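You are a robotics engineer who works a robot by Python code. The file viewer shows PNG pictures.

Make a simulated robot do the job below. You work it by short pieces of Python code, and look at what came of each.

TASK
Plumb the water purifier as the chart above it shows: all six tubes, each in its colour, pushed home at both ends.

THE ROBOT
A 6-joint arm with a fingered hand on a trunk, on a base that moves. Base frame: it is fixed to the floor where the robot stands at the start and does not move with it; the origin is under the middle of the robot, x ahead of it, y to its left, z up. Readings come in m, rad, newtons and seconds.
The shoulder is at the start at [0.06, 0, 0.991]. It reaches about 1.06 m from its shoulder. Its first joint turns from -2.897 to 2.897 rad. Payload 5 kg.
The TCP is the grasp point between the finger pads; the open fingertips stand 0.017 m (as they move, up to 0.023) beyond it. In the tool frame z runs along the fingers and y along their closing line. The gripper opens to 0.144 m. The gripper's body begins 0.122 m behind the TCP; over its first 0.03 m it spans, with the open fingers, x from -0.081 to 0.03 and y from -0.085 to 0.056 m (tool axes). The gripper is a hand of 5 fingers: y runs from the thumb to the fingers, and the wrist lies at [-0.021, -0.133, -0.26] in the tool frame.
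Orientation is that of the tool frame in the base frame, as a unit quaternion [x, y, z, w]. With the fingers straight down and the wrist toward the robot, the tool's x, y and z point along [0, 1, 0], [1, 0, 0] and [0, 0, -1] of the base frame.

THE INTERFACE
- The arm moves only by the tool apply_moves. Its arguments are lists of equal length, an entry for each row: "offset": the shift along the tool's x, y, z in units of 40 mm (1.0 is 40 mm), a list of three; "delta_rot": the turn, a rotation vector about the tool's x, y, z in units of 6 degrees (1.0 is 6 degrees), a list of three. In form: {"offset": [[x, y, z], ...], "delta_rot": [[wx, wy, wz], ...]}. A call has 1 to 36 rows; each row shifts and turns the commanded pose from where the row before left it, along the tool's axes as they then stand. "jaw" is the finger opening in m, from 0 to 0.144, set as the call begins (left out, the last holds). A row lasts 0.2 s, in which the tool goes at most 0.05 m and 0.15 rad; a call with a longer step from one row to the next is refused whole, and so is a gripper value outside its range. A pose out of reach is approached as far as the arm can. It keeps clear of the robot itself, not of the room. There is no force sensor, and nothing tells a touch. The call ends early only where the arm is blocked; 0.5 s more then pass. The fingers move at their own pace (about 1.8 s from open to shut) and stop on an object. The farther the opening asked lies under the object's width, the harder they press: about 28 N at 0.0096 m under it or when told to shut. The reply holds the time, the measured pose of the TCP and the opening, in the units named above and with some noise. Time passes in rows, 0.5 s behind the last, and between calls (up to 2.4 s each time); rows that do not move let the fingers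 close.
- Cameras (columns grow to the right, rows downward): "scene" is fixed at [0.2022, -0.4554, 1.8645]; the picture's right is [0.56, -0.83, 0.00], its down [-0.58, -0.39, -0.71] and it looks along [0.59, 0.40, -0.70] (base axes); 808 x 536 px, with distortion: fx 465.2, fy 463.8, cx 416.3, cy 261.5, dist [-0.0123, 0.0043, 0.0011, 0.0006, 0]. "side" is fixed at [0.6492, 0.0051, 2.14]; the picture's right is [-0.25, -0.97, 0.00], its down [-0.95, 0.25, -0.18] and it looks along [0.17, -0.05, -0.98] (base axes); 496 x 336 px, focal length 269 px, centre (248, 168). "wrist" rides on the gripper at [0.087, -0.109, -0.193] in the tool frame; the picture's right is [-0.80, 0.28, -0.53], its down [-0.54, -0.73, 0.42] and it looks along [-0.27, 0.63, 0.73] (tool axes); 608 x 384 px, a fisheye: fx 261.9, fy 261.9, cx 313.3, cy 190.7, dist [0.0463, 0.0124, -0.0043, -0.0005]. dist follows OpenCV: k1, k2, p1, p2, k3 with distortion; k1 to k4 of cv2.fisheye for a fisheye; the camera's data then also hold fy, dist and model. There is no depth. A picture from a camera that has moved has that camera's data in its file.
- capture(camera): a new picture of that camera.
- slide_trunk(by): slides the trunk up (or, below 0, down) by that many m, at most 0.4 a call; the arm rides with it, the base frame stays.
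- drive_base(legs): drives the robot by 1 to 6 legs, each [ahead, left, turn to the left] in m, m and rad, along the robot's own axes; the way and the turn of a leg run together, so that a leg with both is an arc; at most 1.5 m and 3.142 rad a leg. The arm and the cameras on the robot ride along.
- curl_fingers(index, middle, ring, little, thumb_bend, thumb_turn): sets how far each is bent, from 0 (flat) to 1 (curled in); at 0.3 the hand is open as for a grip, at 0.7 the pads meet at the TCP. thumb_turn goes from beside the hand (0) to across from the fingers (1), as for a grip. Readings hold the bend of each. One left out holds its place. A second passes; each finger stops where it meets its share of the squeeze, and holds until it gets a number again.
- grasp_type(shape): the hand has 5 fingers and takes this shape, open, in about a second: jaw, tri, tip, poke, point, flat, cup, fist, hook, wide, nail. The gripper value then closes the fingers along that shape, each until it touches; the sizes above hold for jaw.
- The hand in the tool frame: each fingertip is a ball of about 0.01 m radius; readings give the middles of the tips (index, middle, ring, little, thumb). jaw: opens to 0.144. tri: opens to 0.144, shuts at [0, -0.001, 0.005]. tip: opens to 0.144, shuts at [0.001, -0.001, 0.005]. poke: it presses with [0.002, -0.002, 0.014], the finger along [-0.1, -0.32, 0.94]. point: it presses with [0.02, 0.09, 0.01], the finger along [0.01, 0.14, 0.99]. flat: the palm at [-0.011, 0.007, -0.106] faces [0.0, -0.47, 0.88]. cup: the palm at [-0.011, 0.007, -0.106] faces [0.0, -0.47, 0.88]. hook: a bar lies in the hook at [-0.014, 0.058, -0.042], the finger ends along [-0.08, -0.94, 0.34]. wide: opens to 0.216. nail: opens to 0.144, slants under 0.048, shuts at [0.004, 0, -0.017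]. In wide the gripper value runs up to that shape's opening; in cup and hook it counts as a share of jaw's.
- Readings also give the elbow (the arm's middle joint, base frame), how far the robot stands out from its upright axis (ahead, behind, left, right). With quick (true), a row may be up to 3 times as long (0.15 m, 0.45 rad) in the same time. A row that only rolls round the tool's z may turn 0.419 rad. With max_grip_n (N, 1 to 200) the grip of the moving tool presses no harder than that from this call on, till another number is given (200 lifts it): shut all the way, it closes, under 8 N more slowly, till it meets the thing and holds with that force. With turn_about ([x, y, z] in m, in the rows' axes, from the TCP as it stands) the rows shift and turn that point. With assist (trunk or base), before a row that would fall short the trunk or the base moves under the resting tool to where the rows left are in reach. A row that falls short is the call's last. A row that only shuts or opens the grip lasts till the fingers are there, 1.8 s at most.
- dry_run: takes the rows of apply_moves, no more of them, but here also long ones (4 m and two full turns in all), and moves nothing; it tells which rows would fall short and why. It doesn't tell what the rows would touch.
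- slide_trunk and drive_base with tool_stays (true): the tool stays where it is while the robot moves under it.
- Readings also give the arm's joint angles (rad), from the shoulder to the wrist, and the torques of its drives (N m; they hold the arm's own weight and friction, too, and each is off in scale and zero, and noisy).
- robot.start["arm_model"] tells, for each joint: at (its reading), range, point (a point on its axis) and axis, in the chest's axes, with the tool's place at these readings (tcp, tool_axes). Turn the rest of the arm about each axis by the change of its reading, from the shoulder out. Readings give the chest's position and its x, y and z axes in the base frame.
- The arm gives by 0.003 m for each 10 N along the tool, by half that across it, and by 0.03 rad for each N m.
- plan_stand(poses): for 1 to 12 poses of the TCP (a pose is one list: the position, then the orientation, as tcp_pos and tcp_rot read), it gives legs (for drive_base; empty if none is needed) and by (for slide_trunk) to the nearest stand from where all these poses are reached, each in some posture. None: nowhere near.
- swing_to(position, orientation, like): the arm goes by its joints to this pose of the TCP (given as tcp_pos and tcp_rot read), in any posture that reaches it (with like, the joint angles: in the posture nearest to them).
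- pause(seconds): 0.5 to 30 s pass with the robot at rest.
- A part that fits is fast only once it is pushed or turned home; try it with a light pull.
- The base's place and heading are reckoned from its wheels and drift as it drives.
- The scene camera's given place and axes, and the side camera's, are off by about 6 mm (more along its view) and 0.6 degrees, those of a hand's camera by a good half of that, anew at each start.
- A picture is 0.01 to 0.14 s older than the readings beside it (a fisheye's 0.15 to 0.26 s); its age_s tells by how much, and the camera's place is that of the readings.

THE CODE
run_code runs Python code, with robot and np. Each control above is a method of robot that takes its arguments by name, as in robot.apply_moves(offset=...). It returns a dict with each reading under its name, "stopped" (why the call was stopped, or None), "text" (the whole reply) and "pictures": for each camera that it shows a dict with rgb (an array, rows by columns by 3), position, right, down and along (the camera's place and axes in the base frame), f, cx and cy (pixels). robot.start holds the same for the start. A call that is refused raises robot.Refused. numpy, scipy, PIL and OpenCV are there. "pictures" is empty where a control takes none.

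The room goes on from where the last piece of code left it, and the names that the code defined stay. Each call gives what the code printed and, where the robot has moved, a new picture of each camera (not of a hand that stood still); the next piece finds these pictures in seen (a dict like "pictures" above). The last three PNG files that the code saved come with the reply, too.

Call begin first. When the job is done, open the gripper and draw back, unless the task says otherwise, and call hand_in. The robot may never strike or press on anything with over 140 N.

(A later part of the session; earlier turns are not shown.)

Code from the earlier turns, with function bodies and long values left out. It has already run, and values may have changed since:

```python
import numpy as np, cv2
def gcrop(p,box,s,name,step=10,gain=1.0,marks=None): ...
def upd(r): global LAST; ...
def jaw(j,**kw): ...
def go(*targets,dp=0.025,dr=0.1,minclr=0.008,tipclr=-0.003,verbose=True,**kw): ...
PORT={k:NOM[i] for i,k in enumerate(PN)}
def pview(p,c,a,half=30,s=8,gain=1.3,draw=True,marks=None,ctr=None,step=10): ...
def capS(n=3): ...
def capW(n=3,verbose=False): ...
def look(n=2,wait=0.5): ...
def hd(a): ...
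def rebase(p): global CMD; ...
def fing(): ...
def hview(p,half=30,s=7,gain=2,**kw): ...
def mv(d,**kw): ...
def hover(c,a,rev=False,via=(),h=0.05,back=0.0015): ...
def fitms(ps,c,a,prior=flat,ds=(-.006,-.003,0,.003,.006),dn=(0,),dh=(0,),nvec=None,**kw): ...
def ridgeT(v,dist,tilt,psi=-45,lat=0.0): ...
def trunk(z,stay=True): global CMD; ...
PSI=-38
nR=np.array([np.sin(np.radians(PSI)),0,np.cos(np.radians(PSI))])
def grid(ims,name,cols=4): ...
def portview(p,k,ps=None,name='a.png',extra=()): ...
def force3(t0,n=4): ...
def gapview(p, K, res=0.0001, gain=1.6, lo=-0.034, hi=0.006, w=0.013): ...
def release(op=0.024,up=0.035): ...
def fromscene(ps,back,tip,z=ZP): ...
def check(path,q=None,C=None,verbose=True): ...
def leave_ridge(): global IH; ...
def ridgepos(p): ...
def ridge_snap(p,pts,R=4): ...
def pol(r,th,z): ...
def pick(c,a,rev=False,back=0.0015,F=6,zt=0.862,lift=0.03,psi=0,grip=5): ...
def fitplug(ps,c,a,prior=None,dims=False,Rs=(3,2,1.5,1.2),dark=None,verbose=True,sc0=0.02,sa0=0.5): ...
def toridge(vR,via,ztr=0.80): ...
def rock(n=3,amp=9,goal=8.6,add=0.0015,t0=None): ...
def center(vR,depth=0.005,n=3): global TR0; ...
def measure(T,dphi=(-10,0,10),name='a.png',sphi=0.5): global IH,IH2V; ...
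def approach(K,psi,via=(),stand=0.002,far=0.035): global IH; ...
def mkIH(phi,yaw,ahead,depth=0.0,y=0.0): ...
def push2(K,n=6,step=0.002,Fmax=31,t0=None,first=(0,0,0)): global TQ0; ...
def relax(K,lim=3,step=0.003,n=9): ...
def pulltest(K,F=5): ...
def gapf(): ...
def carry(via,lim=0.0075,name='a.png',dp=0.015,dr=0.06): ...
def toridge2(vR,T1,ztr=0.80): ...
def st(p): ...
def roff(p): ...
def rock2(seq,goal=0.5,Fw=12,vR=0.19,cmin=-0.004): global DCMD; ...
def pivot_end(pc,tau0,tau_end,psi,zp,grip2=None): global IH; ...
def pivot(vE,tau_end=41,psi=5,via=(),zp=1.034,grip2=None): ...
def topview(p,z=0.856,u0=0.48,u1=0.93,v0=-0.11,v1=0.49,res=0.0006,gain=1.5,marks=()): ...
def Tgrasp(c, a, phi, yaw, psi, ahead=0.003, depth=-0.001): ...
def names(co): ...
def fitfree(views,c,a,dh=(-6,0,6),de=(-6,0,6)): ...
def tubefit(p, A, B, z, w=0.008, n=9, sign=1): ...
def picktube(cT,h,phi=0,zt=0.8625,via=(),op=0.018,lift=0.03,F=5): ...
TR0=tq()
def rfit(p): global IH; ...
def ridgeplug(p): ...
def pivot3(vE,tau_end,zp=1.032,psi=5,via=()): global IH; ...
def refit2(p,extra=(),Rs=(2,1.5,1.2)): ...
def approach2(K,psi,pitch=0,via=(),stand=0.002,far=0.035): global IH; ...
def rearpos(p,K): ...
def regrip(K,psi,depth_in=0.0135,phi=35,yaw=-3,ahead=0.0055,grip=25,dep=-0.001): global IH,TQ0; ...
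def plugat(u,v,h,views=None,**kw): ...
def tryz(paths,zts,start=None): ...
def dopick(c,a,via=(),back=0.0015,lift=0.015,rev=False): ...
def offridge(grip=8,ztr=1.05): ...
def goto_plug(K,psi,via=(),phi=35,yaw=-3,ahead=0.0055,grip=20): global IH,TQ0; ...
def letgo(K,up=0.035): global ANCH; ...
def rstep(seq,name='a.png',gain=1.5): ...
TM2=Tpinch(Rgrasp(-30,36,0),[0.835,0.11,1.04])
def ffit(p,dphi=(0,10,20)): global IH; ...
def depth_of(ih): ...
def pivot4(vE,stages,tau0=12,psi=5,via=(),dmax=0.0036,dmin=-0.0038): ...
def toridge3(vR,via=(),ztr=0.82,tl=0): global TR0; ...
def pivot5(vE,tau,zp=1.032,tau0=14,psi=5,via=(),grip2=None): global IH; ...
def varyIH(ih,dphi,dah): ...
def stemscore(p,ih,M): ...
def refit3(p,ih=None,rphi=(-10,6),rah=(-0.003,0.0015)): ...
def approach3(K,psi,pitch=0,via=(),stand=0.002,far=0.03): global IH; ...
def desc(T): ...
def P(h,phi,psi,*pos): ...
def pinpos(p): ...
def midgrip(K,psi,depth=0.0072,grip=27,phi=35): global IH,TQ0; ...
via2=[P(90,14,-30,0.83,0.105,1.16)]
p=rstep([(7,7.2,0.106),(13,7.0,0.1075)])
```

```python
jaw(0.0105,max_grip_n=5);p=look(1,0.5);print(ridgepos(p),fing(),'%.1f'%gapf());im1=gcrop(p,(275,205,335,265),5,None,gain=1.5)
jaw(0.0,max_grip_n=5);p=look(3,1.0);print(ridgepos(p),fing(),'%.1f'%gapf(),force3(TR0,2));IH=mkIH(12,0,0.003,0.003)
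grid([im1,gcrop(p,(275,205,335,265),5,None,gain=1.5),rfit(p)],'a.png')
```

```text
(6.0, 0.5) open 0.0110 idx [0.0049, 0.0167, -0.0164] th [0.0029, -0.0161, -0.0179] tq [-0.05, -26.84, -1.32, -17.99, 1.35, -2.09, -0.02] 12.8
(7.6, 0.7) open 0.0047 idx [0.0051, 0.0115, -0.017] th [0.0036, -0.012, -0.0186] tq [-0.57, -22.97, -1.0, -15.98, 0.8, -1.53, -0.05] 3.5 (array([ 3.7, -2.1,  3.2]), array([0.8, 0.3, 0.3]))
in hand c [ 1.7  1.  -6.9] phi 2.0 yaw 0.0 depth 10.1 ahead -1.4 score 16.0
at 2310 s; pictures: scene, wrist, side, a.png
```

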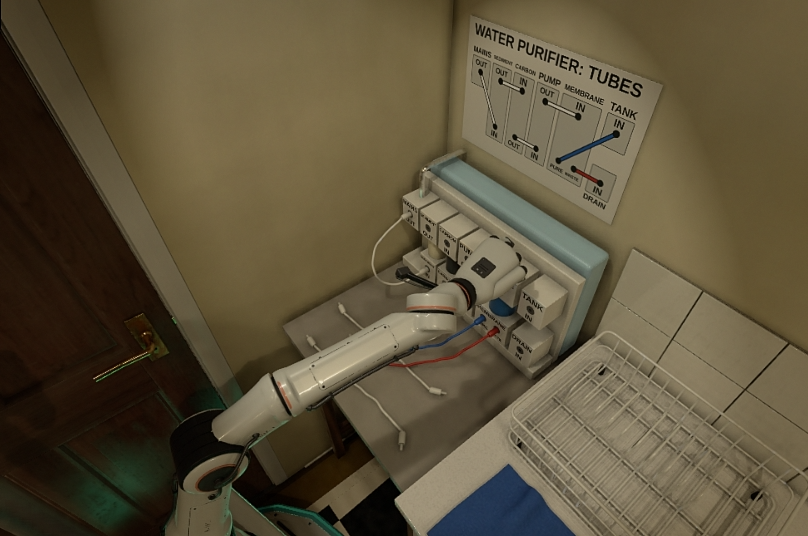

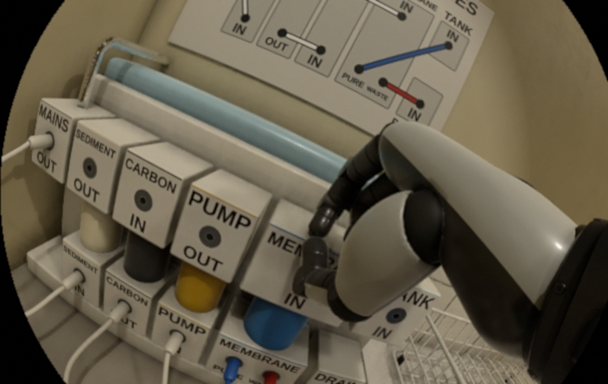

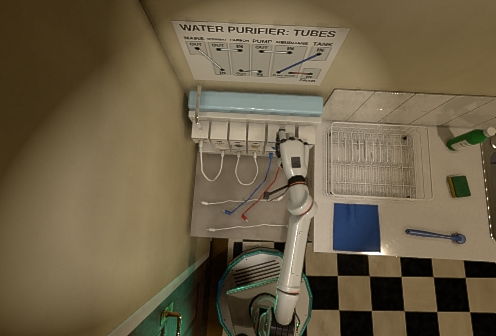

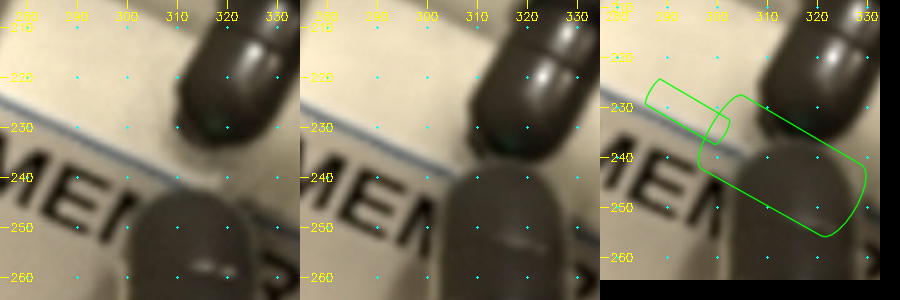

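```python
ANCH=None
mv(nR*0.015,dp=0.005);mv(nR*0.035,dp=0.012,jaw=0.027,max_grip_n=10)
go(P(75,20,-20,0.84,0.14,1.17),verbose=False);trunk(0.95)
go(P(30,15,0,0.76,0.27,1.14),verbose=False,dr=0.06);p=look(2);rebase(p);ps=capS(6);grid([topview(ps)],'a.png')
```

```text
trunk 0.9509 [0.847 0.138 1.152] [0.321, 0.058, 0.0, 1.538, -0.016, 0.583, 0.08]
at 2320 s; pictures: scene, wrist, side, a.png
```

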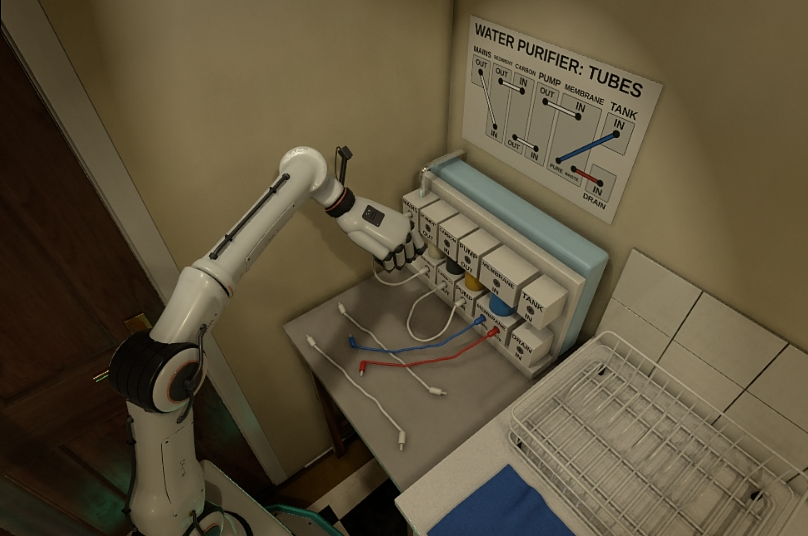

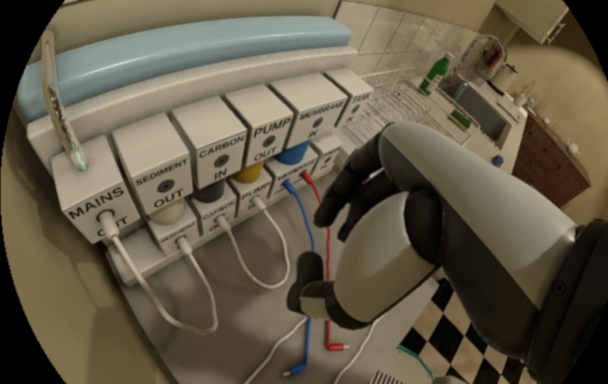

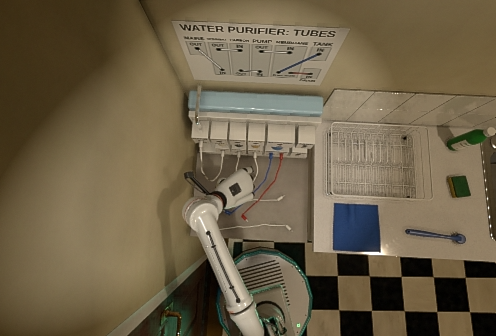

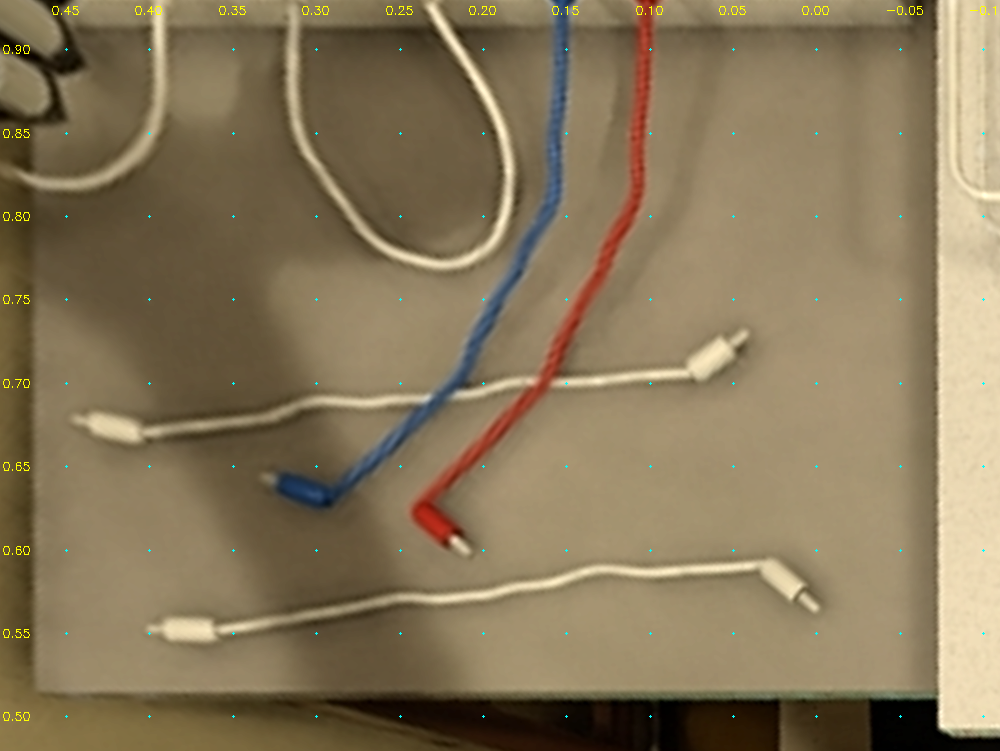

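```python
m,e=tubefit(ps,[0.636,0.226],[0.672,0.190],0.8533,w=0.007,sign=-1);cT=m+e*((0.653-m[0])/e[0]);print(cT,hd(e))
h=hd(e)+180;print(h)
go(P(80,5,0,0.67,0.22,1.03),P(h,0,0,cT[0],cT[1],0.905),dp=0.025,dr=0.08,verbose=False,jaw=0.016,max_grip_n=10);p=look(3);rebase(p);print(p['nports'])
grid([topview(p,z=0.8533,u0=0.56,u1=0.74,v0=0.12,v1=0.33,res=0.0003,marks=[cT])],'a.png')
```

```text
[0.653      0.21027848 0.8533    ] -46.50676975890137
133.49323024109862
4
at 2326 s; pictures: scene, wrist, side, a.png
```

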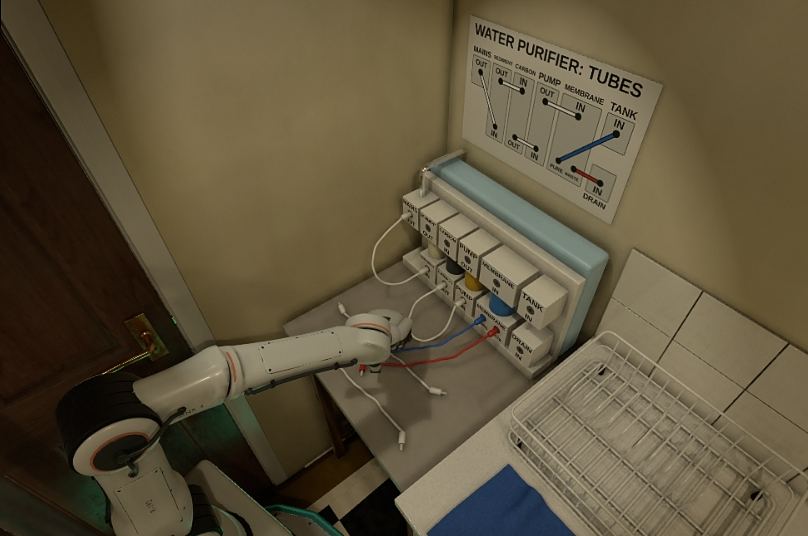

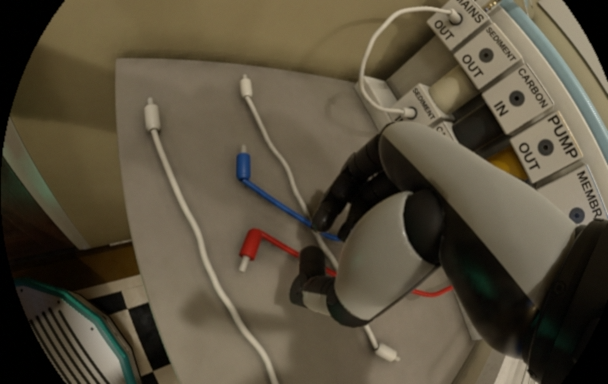

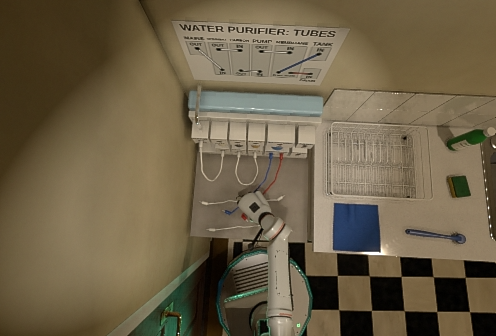

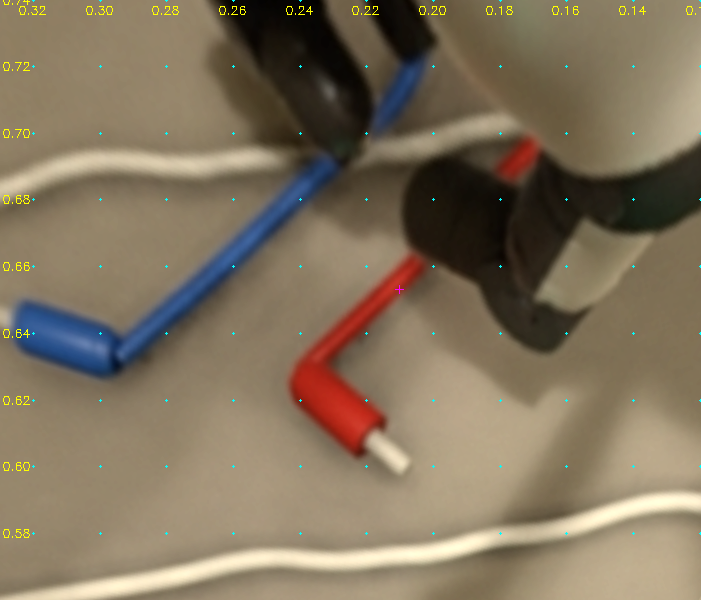

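```python
p=picktube(np.array([0.6538,0.211]),133.5,zt=0.862,op=0.016,lift=0.03)
go(P(130,0,0,0.647,0.224,0.906),dp=0.006,dr=0.04,verbose=False);p=look(2,1.2);rebase(p);im1=hview(p,70,3,gain=1.4)
go(P(130,0,0,0.648,0.221,0.896),P(130,0,0,0.652,0.208,0.882),P(130,0,0,0.656,0.194,0.868),dp=0.004,verbose=False,minclr=0.003);p=look(2)
grid([im1,hview(p,70,3,gain=1.4),topview(p,z=0.8578,u0=0.56,u1=0.70,v0=0.16,v1=0.33,res=0.0003)],'b.png')
```

```text
servo 2 left mm [ 0.1 -0.4  0.7] deg [ 0.3   0.18 -0.03] ports 3
down 4 F 5.1 seen [-0.2  0.1 -0.4]
shut open 0.0000 idx [0.0055, 0.0103, -0.0156] th [0.0035, -0.011, -0.018] tq [-0.32, -17.08, -0.46, -11.98, 0.76, 0.06, -0.09]
held? open 0.0000 idx [0.0055, 0.0103, -0.0156] th [0.004, -0.0111, -0.0171] tq [-0.48, -18.77, -1.12, -15.35, 1.55, -0.43, 0.15]
at 2351 s; pictures: scene, wrist, side, a.png, b.png
```

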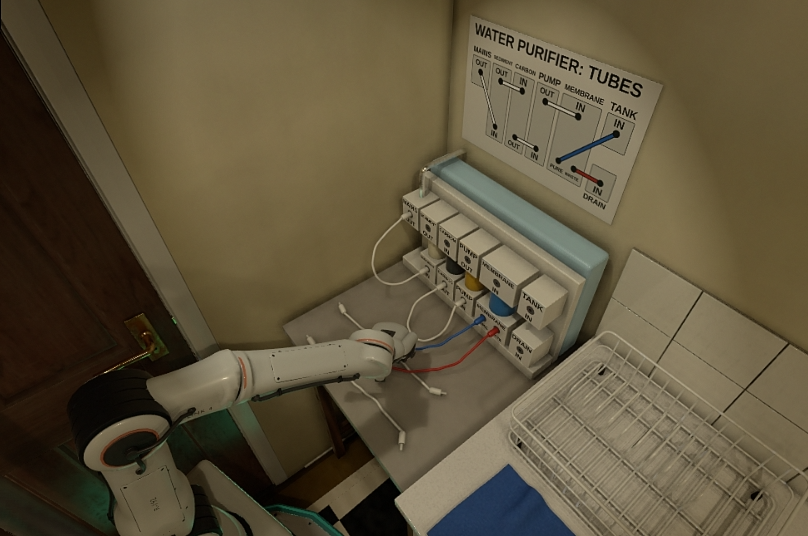

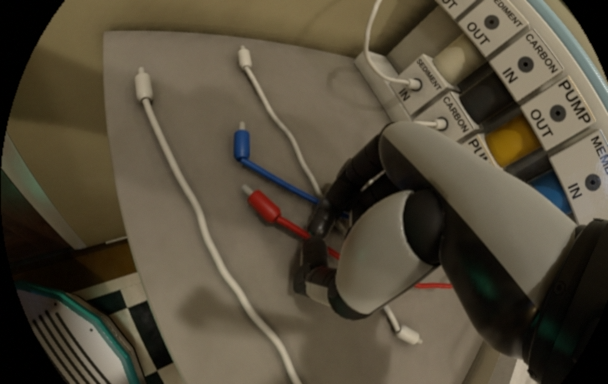

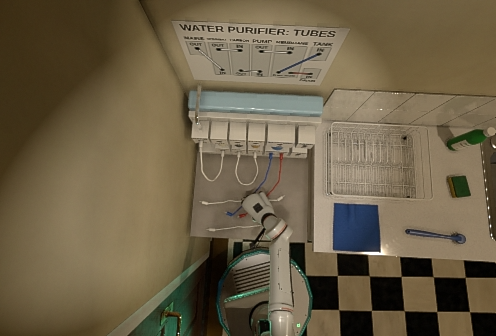

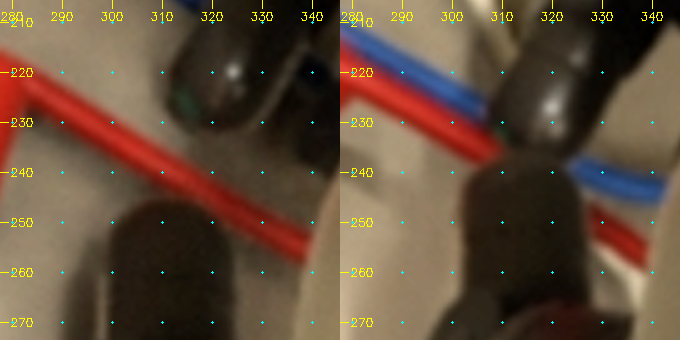

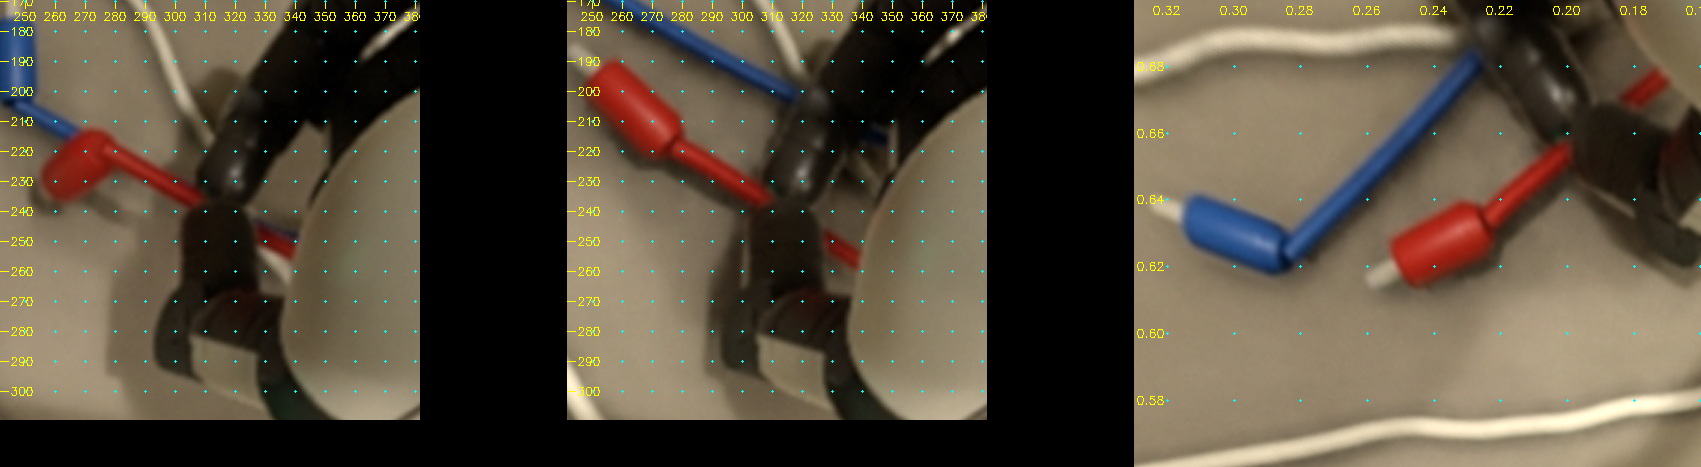

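```python
mv([-0.003,-0.010,-0.001],dp=0.004)
jaw(0.016,max_grip_n=10);upd(robot.pause(seconds=1.0));mv([0,0,0.012],dp=0.004);mv([0,0.0,0.025],dp=0.012,jaw=0.027)
go(P(112,0,0,0.615,0.215,0.92),verbose=False);p=look(3);rebase(p);c,a=plugat(0.615,0.232,112,views=[p],dh=(-16,-8,0,8,16),dn=(-0.008,-0.004,0,0.004,0.008))
grid([topview(p,z=0.8578,u0=0.54,u1=0.70,v0=0.16,v1=0.33,res=0.0003),pview(p,c,a,36,7,gain=1.5)],'a.png')
```

```text
fit c [623.2 227.  857.8] head 93.1 elev -0.0 score 22.2
at 2358 s; pictures: scene, wrist, side, a.png
```

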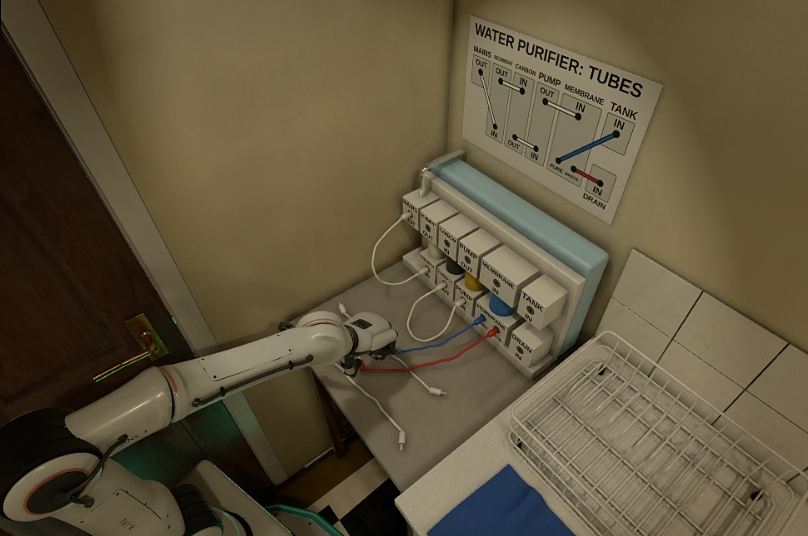

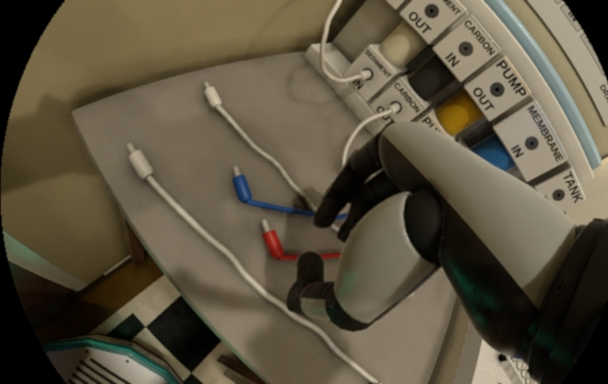

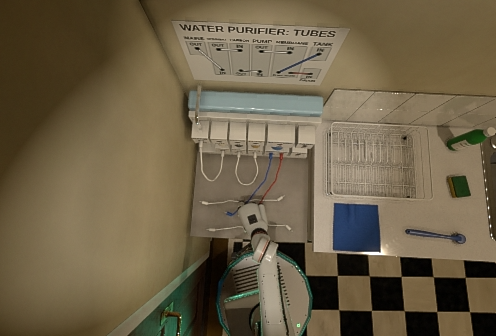

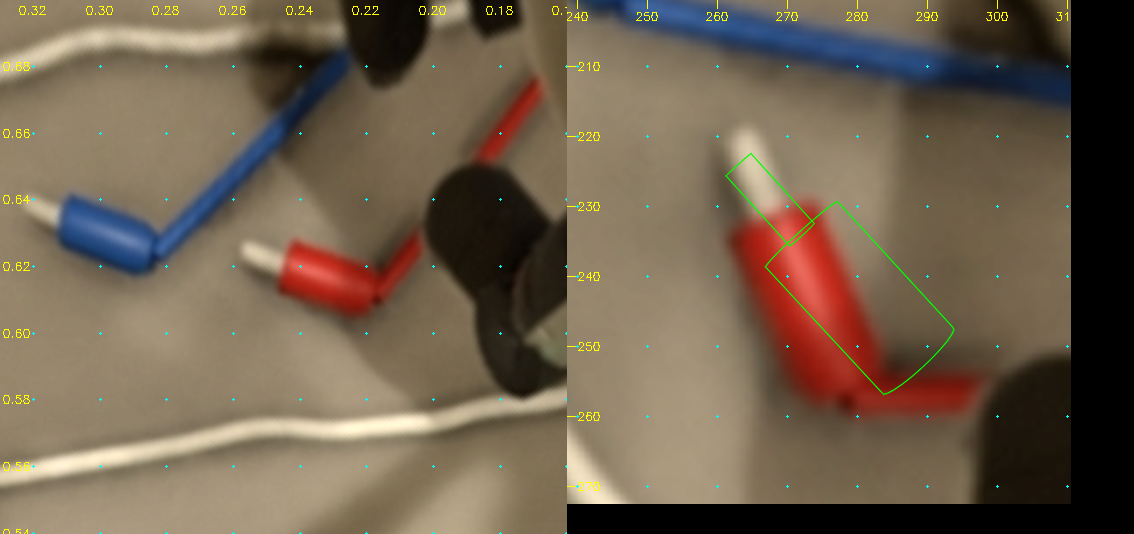

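```python
def dopick(c,a,via=(),back=0.0015,lift=0.015,rev=False,F=8):
    p=hover(c,a,via=via,back=back,rev=rev);p=capW(3);c1,a1=fitms([p],c,a,ds=(-.003,0,.003),dh=(-5,0,5));grid([pview(p,c1,a1,30,7,gain=1.6)],'b.png');print('ports',p['nports'],'diff',np.round((c1-c)*1000,1))
    if np.linalg.norm(c1-c)>0.0045: print('views disagree');return p,c1,a1
    w=0.7 if p['nports']>=3 else 0.85
    c=w*c1+(1-w)*c;a=(2*a1+a)/np.linalg.norm(2*a1+a);return pick(c,a,back=back,lift=lift,rev=rev,F=F),c,a
c,a=plugat(0.617,0.231,72,views=[p])
p,c,a=dopick(c,a,back=0.0015,lift=0.008,F=8.5);print('gap %.1f'%gapf())
```

```text
fit c [615.5 231.9 857.8] head 69.1 elev -0.0 score 45.0
at [0.6123 0.2263 0.8947] err mm/deg [-1.9 -0.7 -0.3] [-0.18 -0.48 -0.34] open 0.0254
fit c [614.7 232.9 857.8] head 68.8 elev -0.0 score 33.4
ports 3 diff [-0.8  1.1 -0. ]
servo 1 left mm [-0.7 -0.8  0.1] deg [ 0.3   0.3  -0.14] ports 2
down 7 F 10.1 seen [ 0.7  0.1 -0. ]
shut open 0.0100 idx [0.0053, 0.0143, -0.0158] th [0.0036, -0.0165, -0.0191] tq [-0.66, -10.51, -1.42, -9.78, -0.43, -0.37, -0.15]
held? open 0.0085 idx [0.0053, 0.0143, -0.0158] th [0.0036, -0.0165, -0.0191] tq [-0.46, -15.53, -1.22, -14.82, -1.35, -0.92, 0.16]
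gap 10.8
at 2379 s; pictures: scene, wrist, side, b.png, a.png
```

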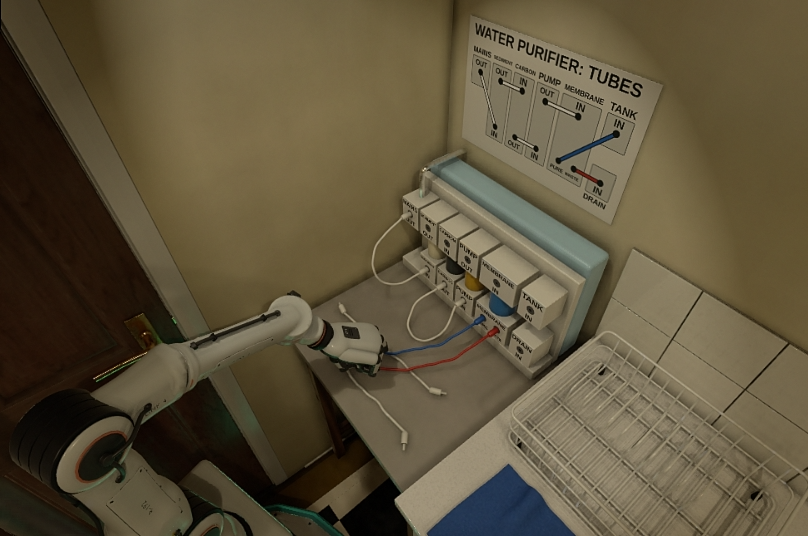

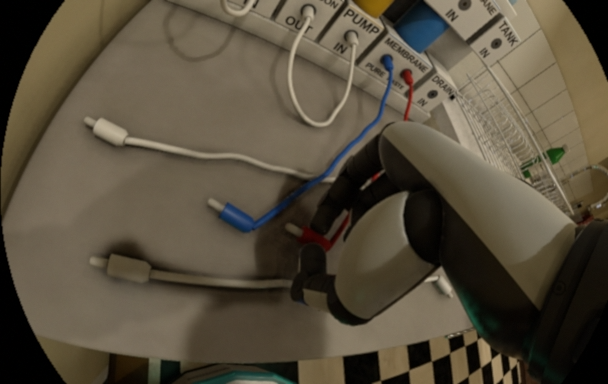

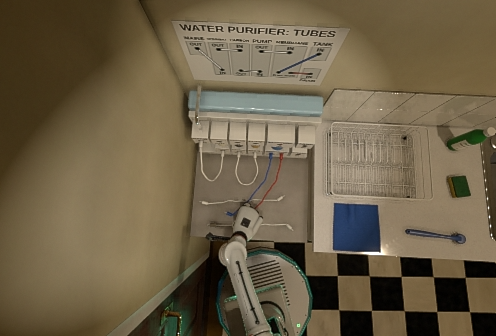

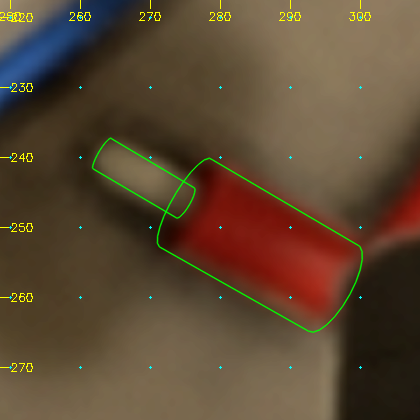

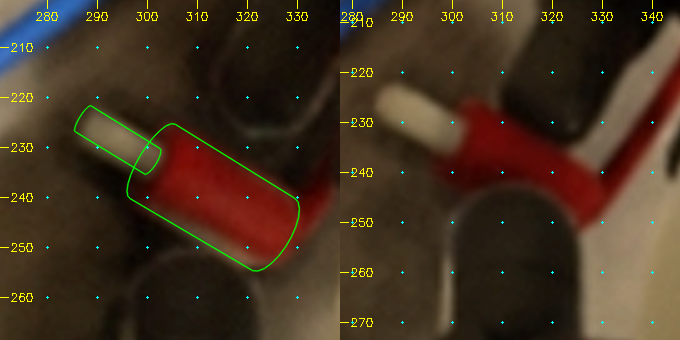

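```python
ANCH=PORT['waste']-[0.027,0,0]
via=[P(75,10,0,0.635,0.225,0.93),P(85,18,-10,0.685,0.235,1.02),P(90,18,-20,0.76,0.245,1.10)]
via2=[P(90,14,-30,0.835,0.25,1.15)]
tryz(via,(0.95,));ok=carry(via,lim=0.007,dp=0.012,dr=0.05);print(ok)
tryz(via2+[ridgeT(0.255,0.05,8,PSI),ridgeT(0.255,0.018,0,PSI),ridgeT(0.255,0.010,0,PSI),ridgeT(0.26,0.010,18,PSI)],(0.8,0.82))
```

```text
0.95 slide err 0.0000 {'err': 0.0, 'margin': 0.33, 'maxdq': 0.13, 'minq6': 0.43, 'q': array([ 0.18, -0.1 ,  1.87,  0.29,  0.43, -0.22]), 'tips': (0.0296, 'itip', 'table', 0), 'body': (0.0367, 'iDIP', 'table', 0)}
open 0.0084 gap 10.8 [0.635 0.224 0.913]
open 0.0084 gap 10.8 [0.689 0.237 1.003]
open 0.0084 gap 10.8 [0.766 0.247 1.084]
True
0.8 slide err 0.0000 {'err': 0.0, 'margin': 1.13, 'maxdq': 0.19, 'minq6': 0.41, 'q': array([ 0.18,  0.23,  1.24,  0.26,  0.41, -0.22]), 'tips': (0.0118, 'itip', 'pur', 14), 'body': (0.0297, 'rPIP', 'pur', 20)}
0.82 slide err 0.0000 {'err': 0.0, 'margin': 1.07, 'maxdq': 0.21, 'minq6': 0.35, 'q': array([ 0.18,  0.22,  1.3 ,  0.33,  0.35, -0.27]), 'tips': (0.0118, 'itip', 'pur', 14), 'body': (0.0297, 'rPIP', 'pur', 20)}
at 2385 s; pictures: scene, wrist, side, a.png
```

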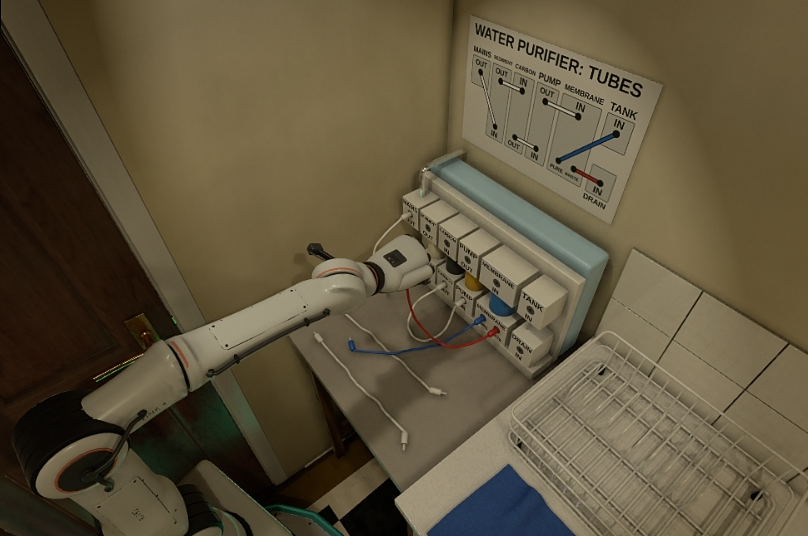

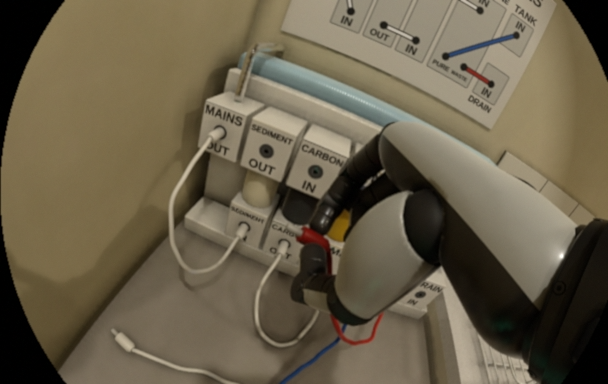

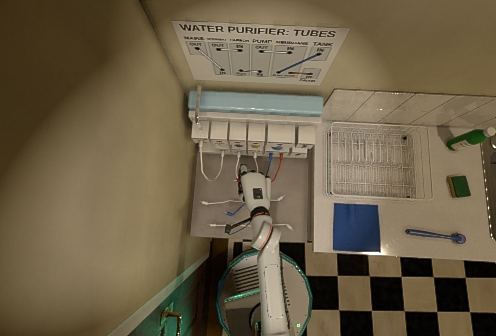

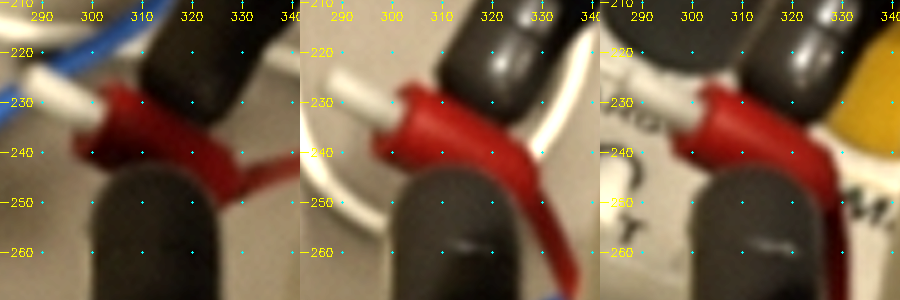

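```python
p=toridge3(0.255,via2,ztr=0.80,tl=0)
IH=mkIH(0,0,0.003,0.005);grid([rfit(p),hview(p,30,5,gain=1.5)],'b.png');print(ridgepos(p))
p=rstep([(0,12.5,0.255),(0,9.5,0.255),(0,7.5,0.255)]);print(force3(TR0,2))
```

```text
trunk 0.8016 [0.764 0.247 1.083] [0.175, -0.077, 0.0, 1.484, -0.01, 0.824, -0.112]
servo 1 left mm [0.8 0.8 0.1] deg [ 0.05 -0.03 -0.29] ports 4
open 0.0084 idx [0.0053, 0.0143, -0.0158] th [0.0036, -0.0165, -0.0191] tq [-0.54, -26.65, -0.79, -17.85, -0.7, -3.03, 0.08] 10.8
in hand c [  4.1  -0.4 -11.2] phi -4.1 yaw -3.5 depth 5.8 ahead 0.2 score 27.7
(18.4, -0.7)
tilt 0 cmd 12.5: d 12.7 lat -0.2 v 254.6 open 8.6 gap 10.8 | in hand c [  4.4  -0.5 -11.6] phi -2.9 yaw -3.1 depth 5.4 ahead 0.6 score 28.1
tilt 0 cmd 9.5: d 12.0 lat -0.1 v 254.4 open 9.3 gap 10.8 | in hand c [  4.7  -0.3 -12.3] phi -6.8 yaw -4.6 depth 4.8 ahead 0.6 score 27.4
tilt 0 cmd 7.5: d 11.4 lat -0.3 v 254.3 open 10.0 gap 9.6 | in hand c [  5.1  -0.9 -14.3] phi -4.2 yaw -4.0 depth 2.8 ahead 1.5 score 28.5
(array([-3.8,  1.4,  5.2]), array([0.7, 0.3, 0.3]))
at 2398 s; pictures: scene, wrist, side, b.png, a.png
```

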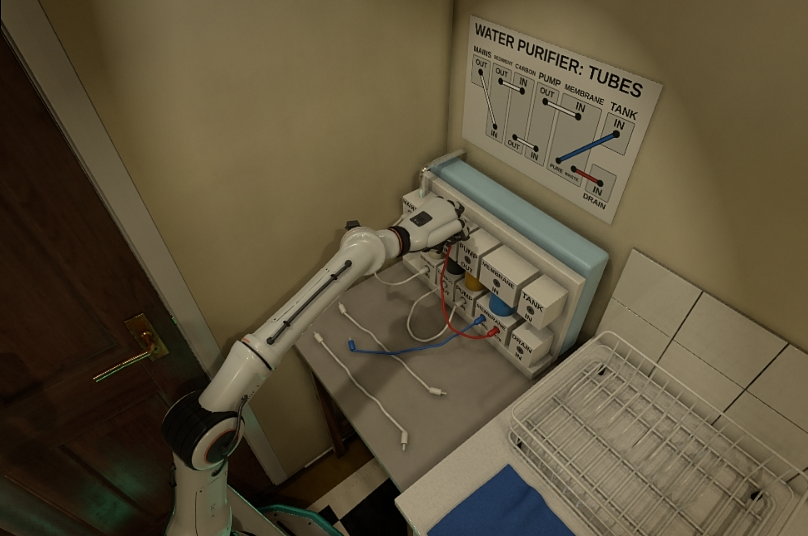

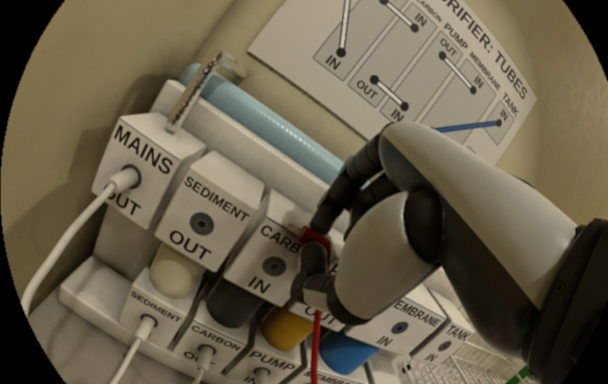

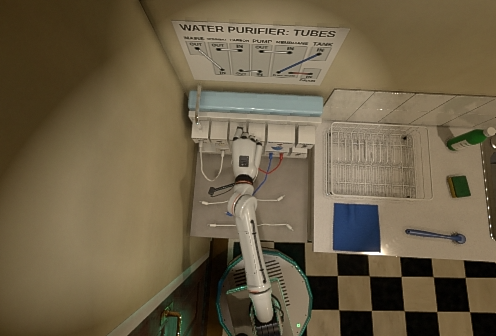

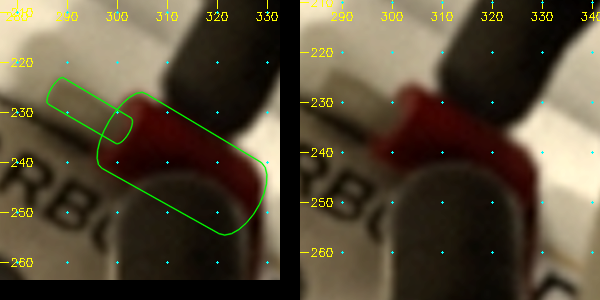

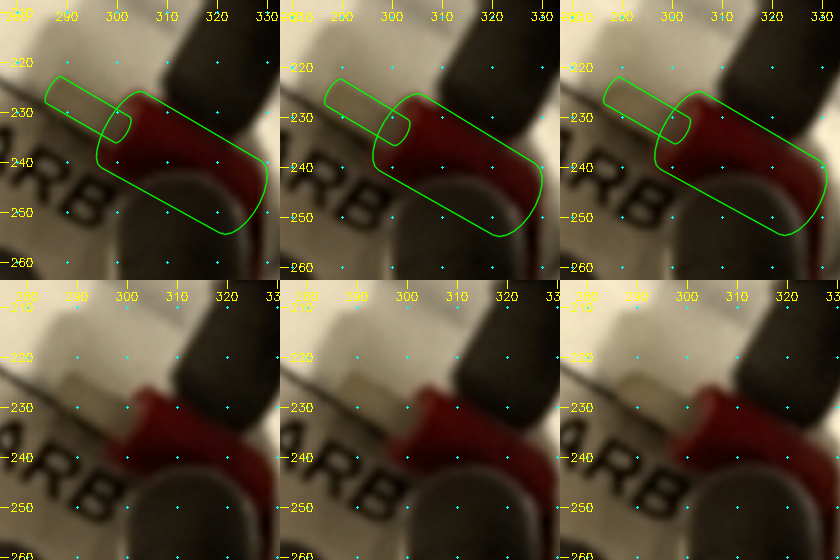

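```python
IH=mkIH(5,0,0.0015,0.003)
p=rstep([(8,7,0.255),(15,6.5,0.2555)]);print(force3(TR0,2),fing())
```

```text
tilt 8 cmd 7.0: d 8.9 lat -0.0 v 254.1 open 10.0 gap 10.5 | in hand c [  5.7  -0.4 -15.8] phi 21.8 yaw 3.3 depth 0.3 ahead 2.5 score 27.0
tilt 15 cmd 6.5: d 7.8 lat 0.3 v 254.5 open 9.3 gap 10.9 | in hand c [  5.9  -0.6 -16.1] phi 23.9 yaw 1.4 depth -0.2 ahead 2.6 score 29.1
(array([-4.1, -1.7,  2.5]), array([0.7, 0.4, 0.3])) open 0.0094 idx [0.0046, 0.013, -0.0165] th [0.0035, -0.0174, -0.0175] tq [0.4, -23.09, -1.18, -15.71, 0.12, -2.82, 0.0]
at 2402 s; pictures: scene, wrist, side, a.png
```

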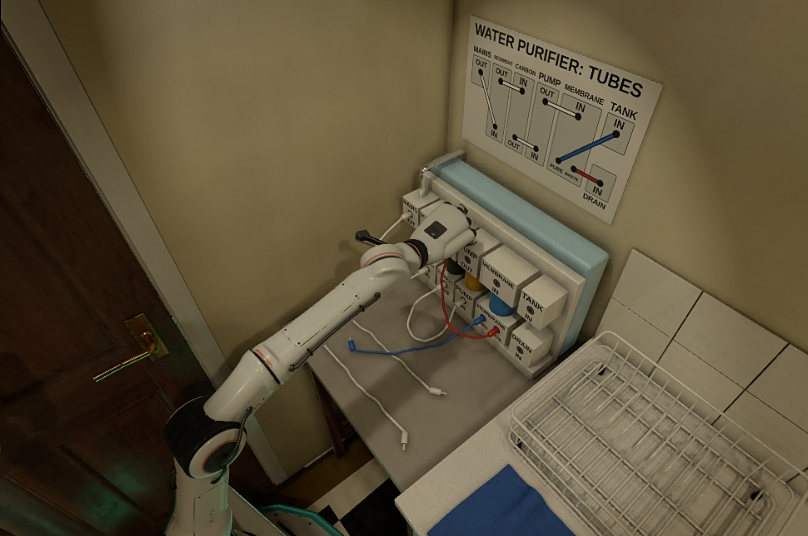

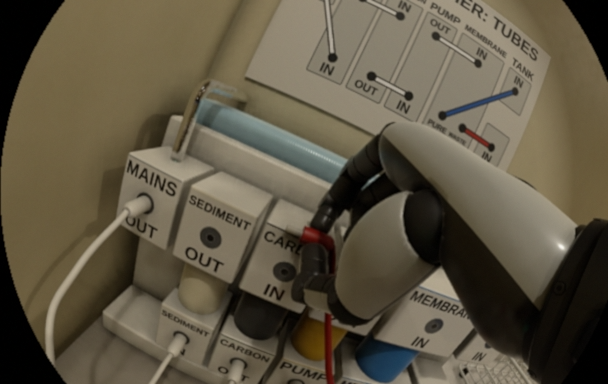

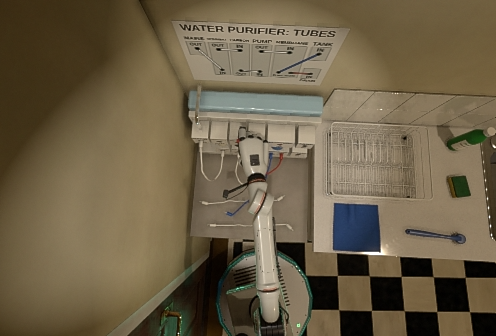

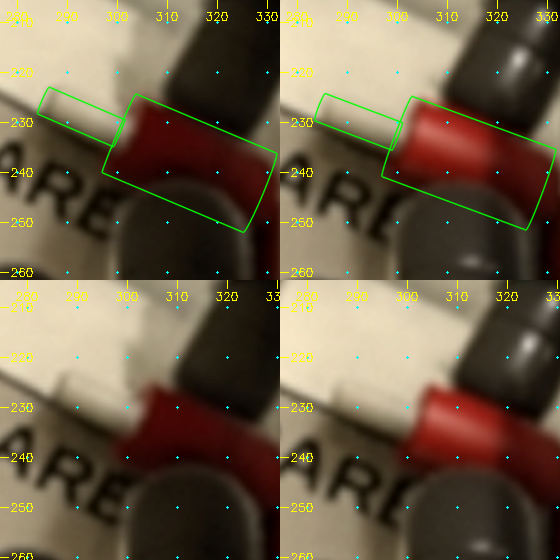

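```python
IH=mkIH(15,0,0.0015,0.0)
p=rstep([(17,5.2,0.255)]);print(force3(TR0,2),fing())
```

```text
tilt 17 cmd 5.2: d 7.5 lat -0.2 v 254.2 open 9.6 gap 10.4 | in hand c [  5.6  -1.6 -18.3] phi 18.7 yaw -1.8 depth -1.9 ahead 1.6 score 32.0
deep enough
(array([-3.8, -1.3,  2.7]), array([0.7, 0.4, 0.3])) open 0.0096 idx [0.0046, 0.013, -0.0165] th [0.0035, -0.0174, -0.0175] tq [0.59, -22.87, -0.53, -15.64, 0.02, -2.76, -0.14]
at 2404 s; pictures: scene, wrist, side, a.png
```

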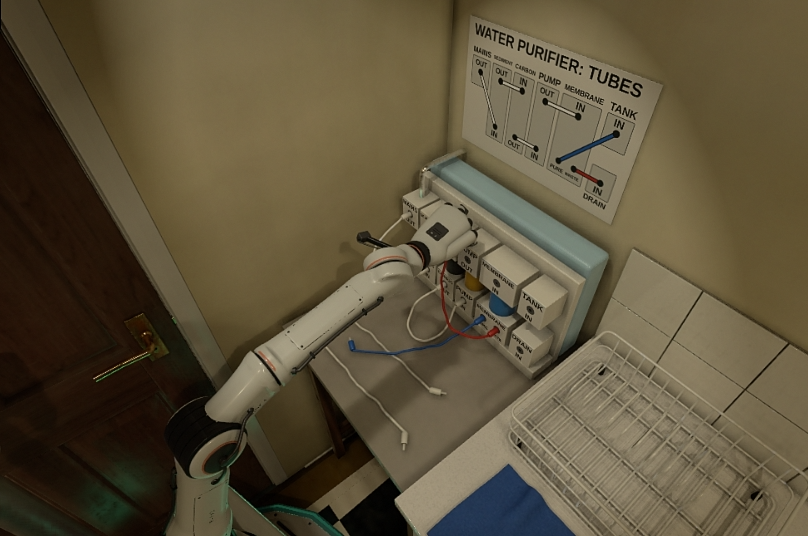

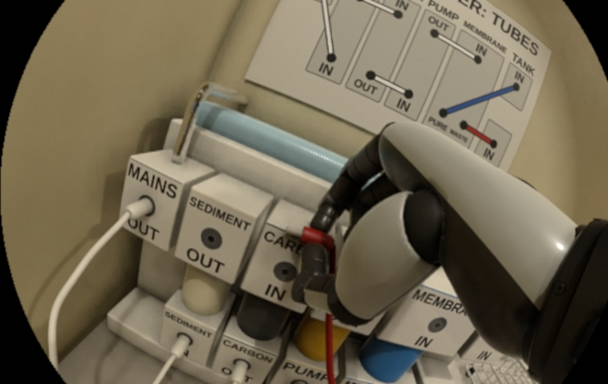

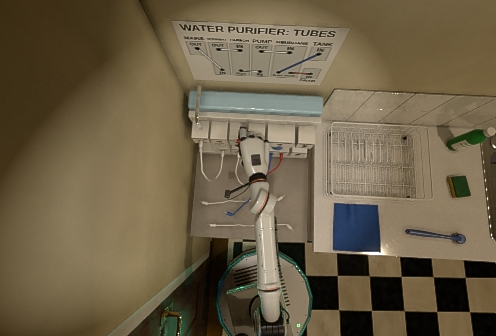

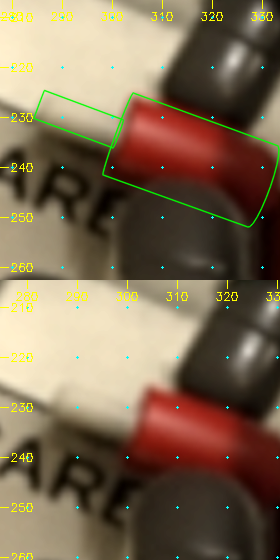

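```python
offridge()
via=[P(75,25,-22,0.845,0.22,1.15)];ok=carry(via,lim=0.006,name='c.png')
via=[P(40,30,-5,0.80,0.18,1.11),P(0,34,0,0.80,0.13,1.07),TM2];tryz(via,(0.9,0.97,1.05))
```

```text
open 0.0086 idx [0.0044, 0.0136, -0.0162] th [0.0023, -0.0167, -0.0185] tq [-0.37, -24.46, -1.08, -17.47, 0.44, -3.02, 0.08] 10.3
in hand c [  5.2  -0.8 -16.7] phi 22.7 yaw -2.9 depth -0.4 ahead 1.7 score 34.2
open 0.0086 gap 10.3 [0.853 0.222 1.135]
0.9 slide err 0.0000 {'err': 0.0, 'margin': 0.68, 'maxdq': 0.12, 'minq6': 0.57, 'q': array([-0.03,  0.63,  0.9 , -1.63,  2.18,  1.78]), 'tips': (0.0586, 'itip', 'pur', 0), 'body': (0.0503, 'tIP', 'pur', 32)}
0.97 slide err 0.0000 {'err': 0.0, 'margin': 0.84, 'maxdq': 0.16, 'minq6': 0.37, 'q': array([-0.03,  0.61,  1.09, -1.51,  2.  ,  2.01]), 'tips': (0.0586, 'itip', 'pur', 0), 'body': (0.0503, 'tIP', 'pur', 32)}
1.05 slide err 0.0000 {'err': 0.0, 'margin': 0.69, 'maxdq': 0.25, 'minq6': 0.15, 'q': array([-0.03,  0.65,  1.23, -1.43,  1.84,  2.23]), 'tips': (0.0586, 'itip', 'pur', 0), 'body': (0.0503, 'tIP', 'pur', 32)}
at 2409 s; pictures: scene, wrist, side, b.png, c.png
```

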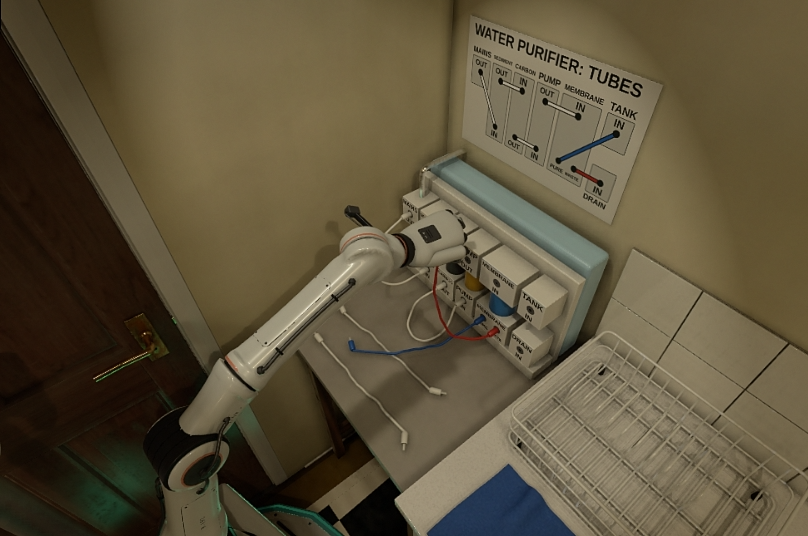

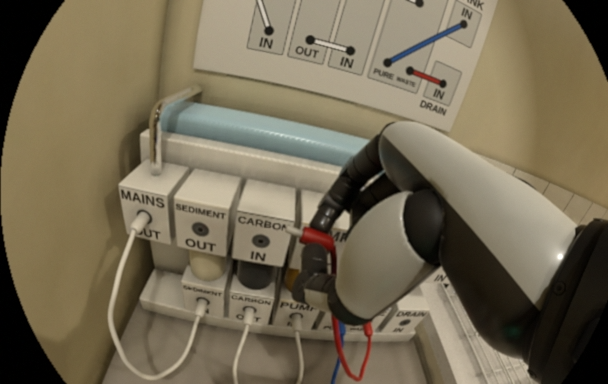

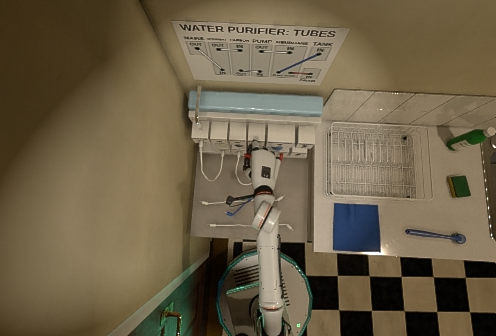

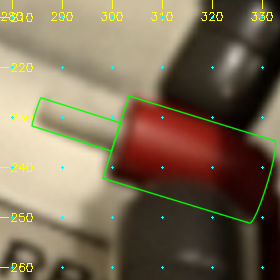

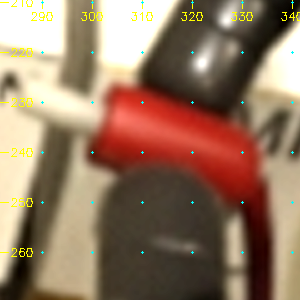

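```python
trunk(0.95);ok=carry(via[:-1],lim=0.006,name='b.png')
if ok:
    IH=mkIH(20,-2,0.0015,0.0,0.0);p=measure(TM2)
```

```text
trunk 0.9472 [0.852 0.223 1.136] [0.183, 0.063, 0.0, 1.607, -0.094, 0.424, 0.33]
open 0.0083 gap 10.7 [0.805 0.182 1.094]
open 0.0083 gap 10.7 [0.807 0.13  1.054]
open 0.0083 idx [0.0044, 0.0136, -0.0162] th [0.003, -0.0171, -0.0177] tq [-0.16, -30.05, -0.48, -13.79, -2.7, -1.6, -0.05] ports 3
in hand c [  4.8  -0.8 -16.7] phi 11.9 yaw -2.1 depth 0.1 ahead 1.4 score 77.4
at 2420 s; pictures: scene, wrist, side, b.png, a.png
```

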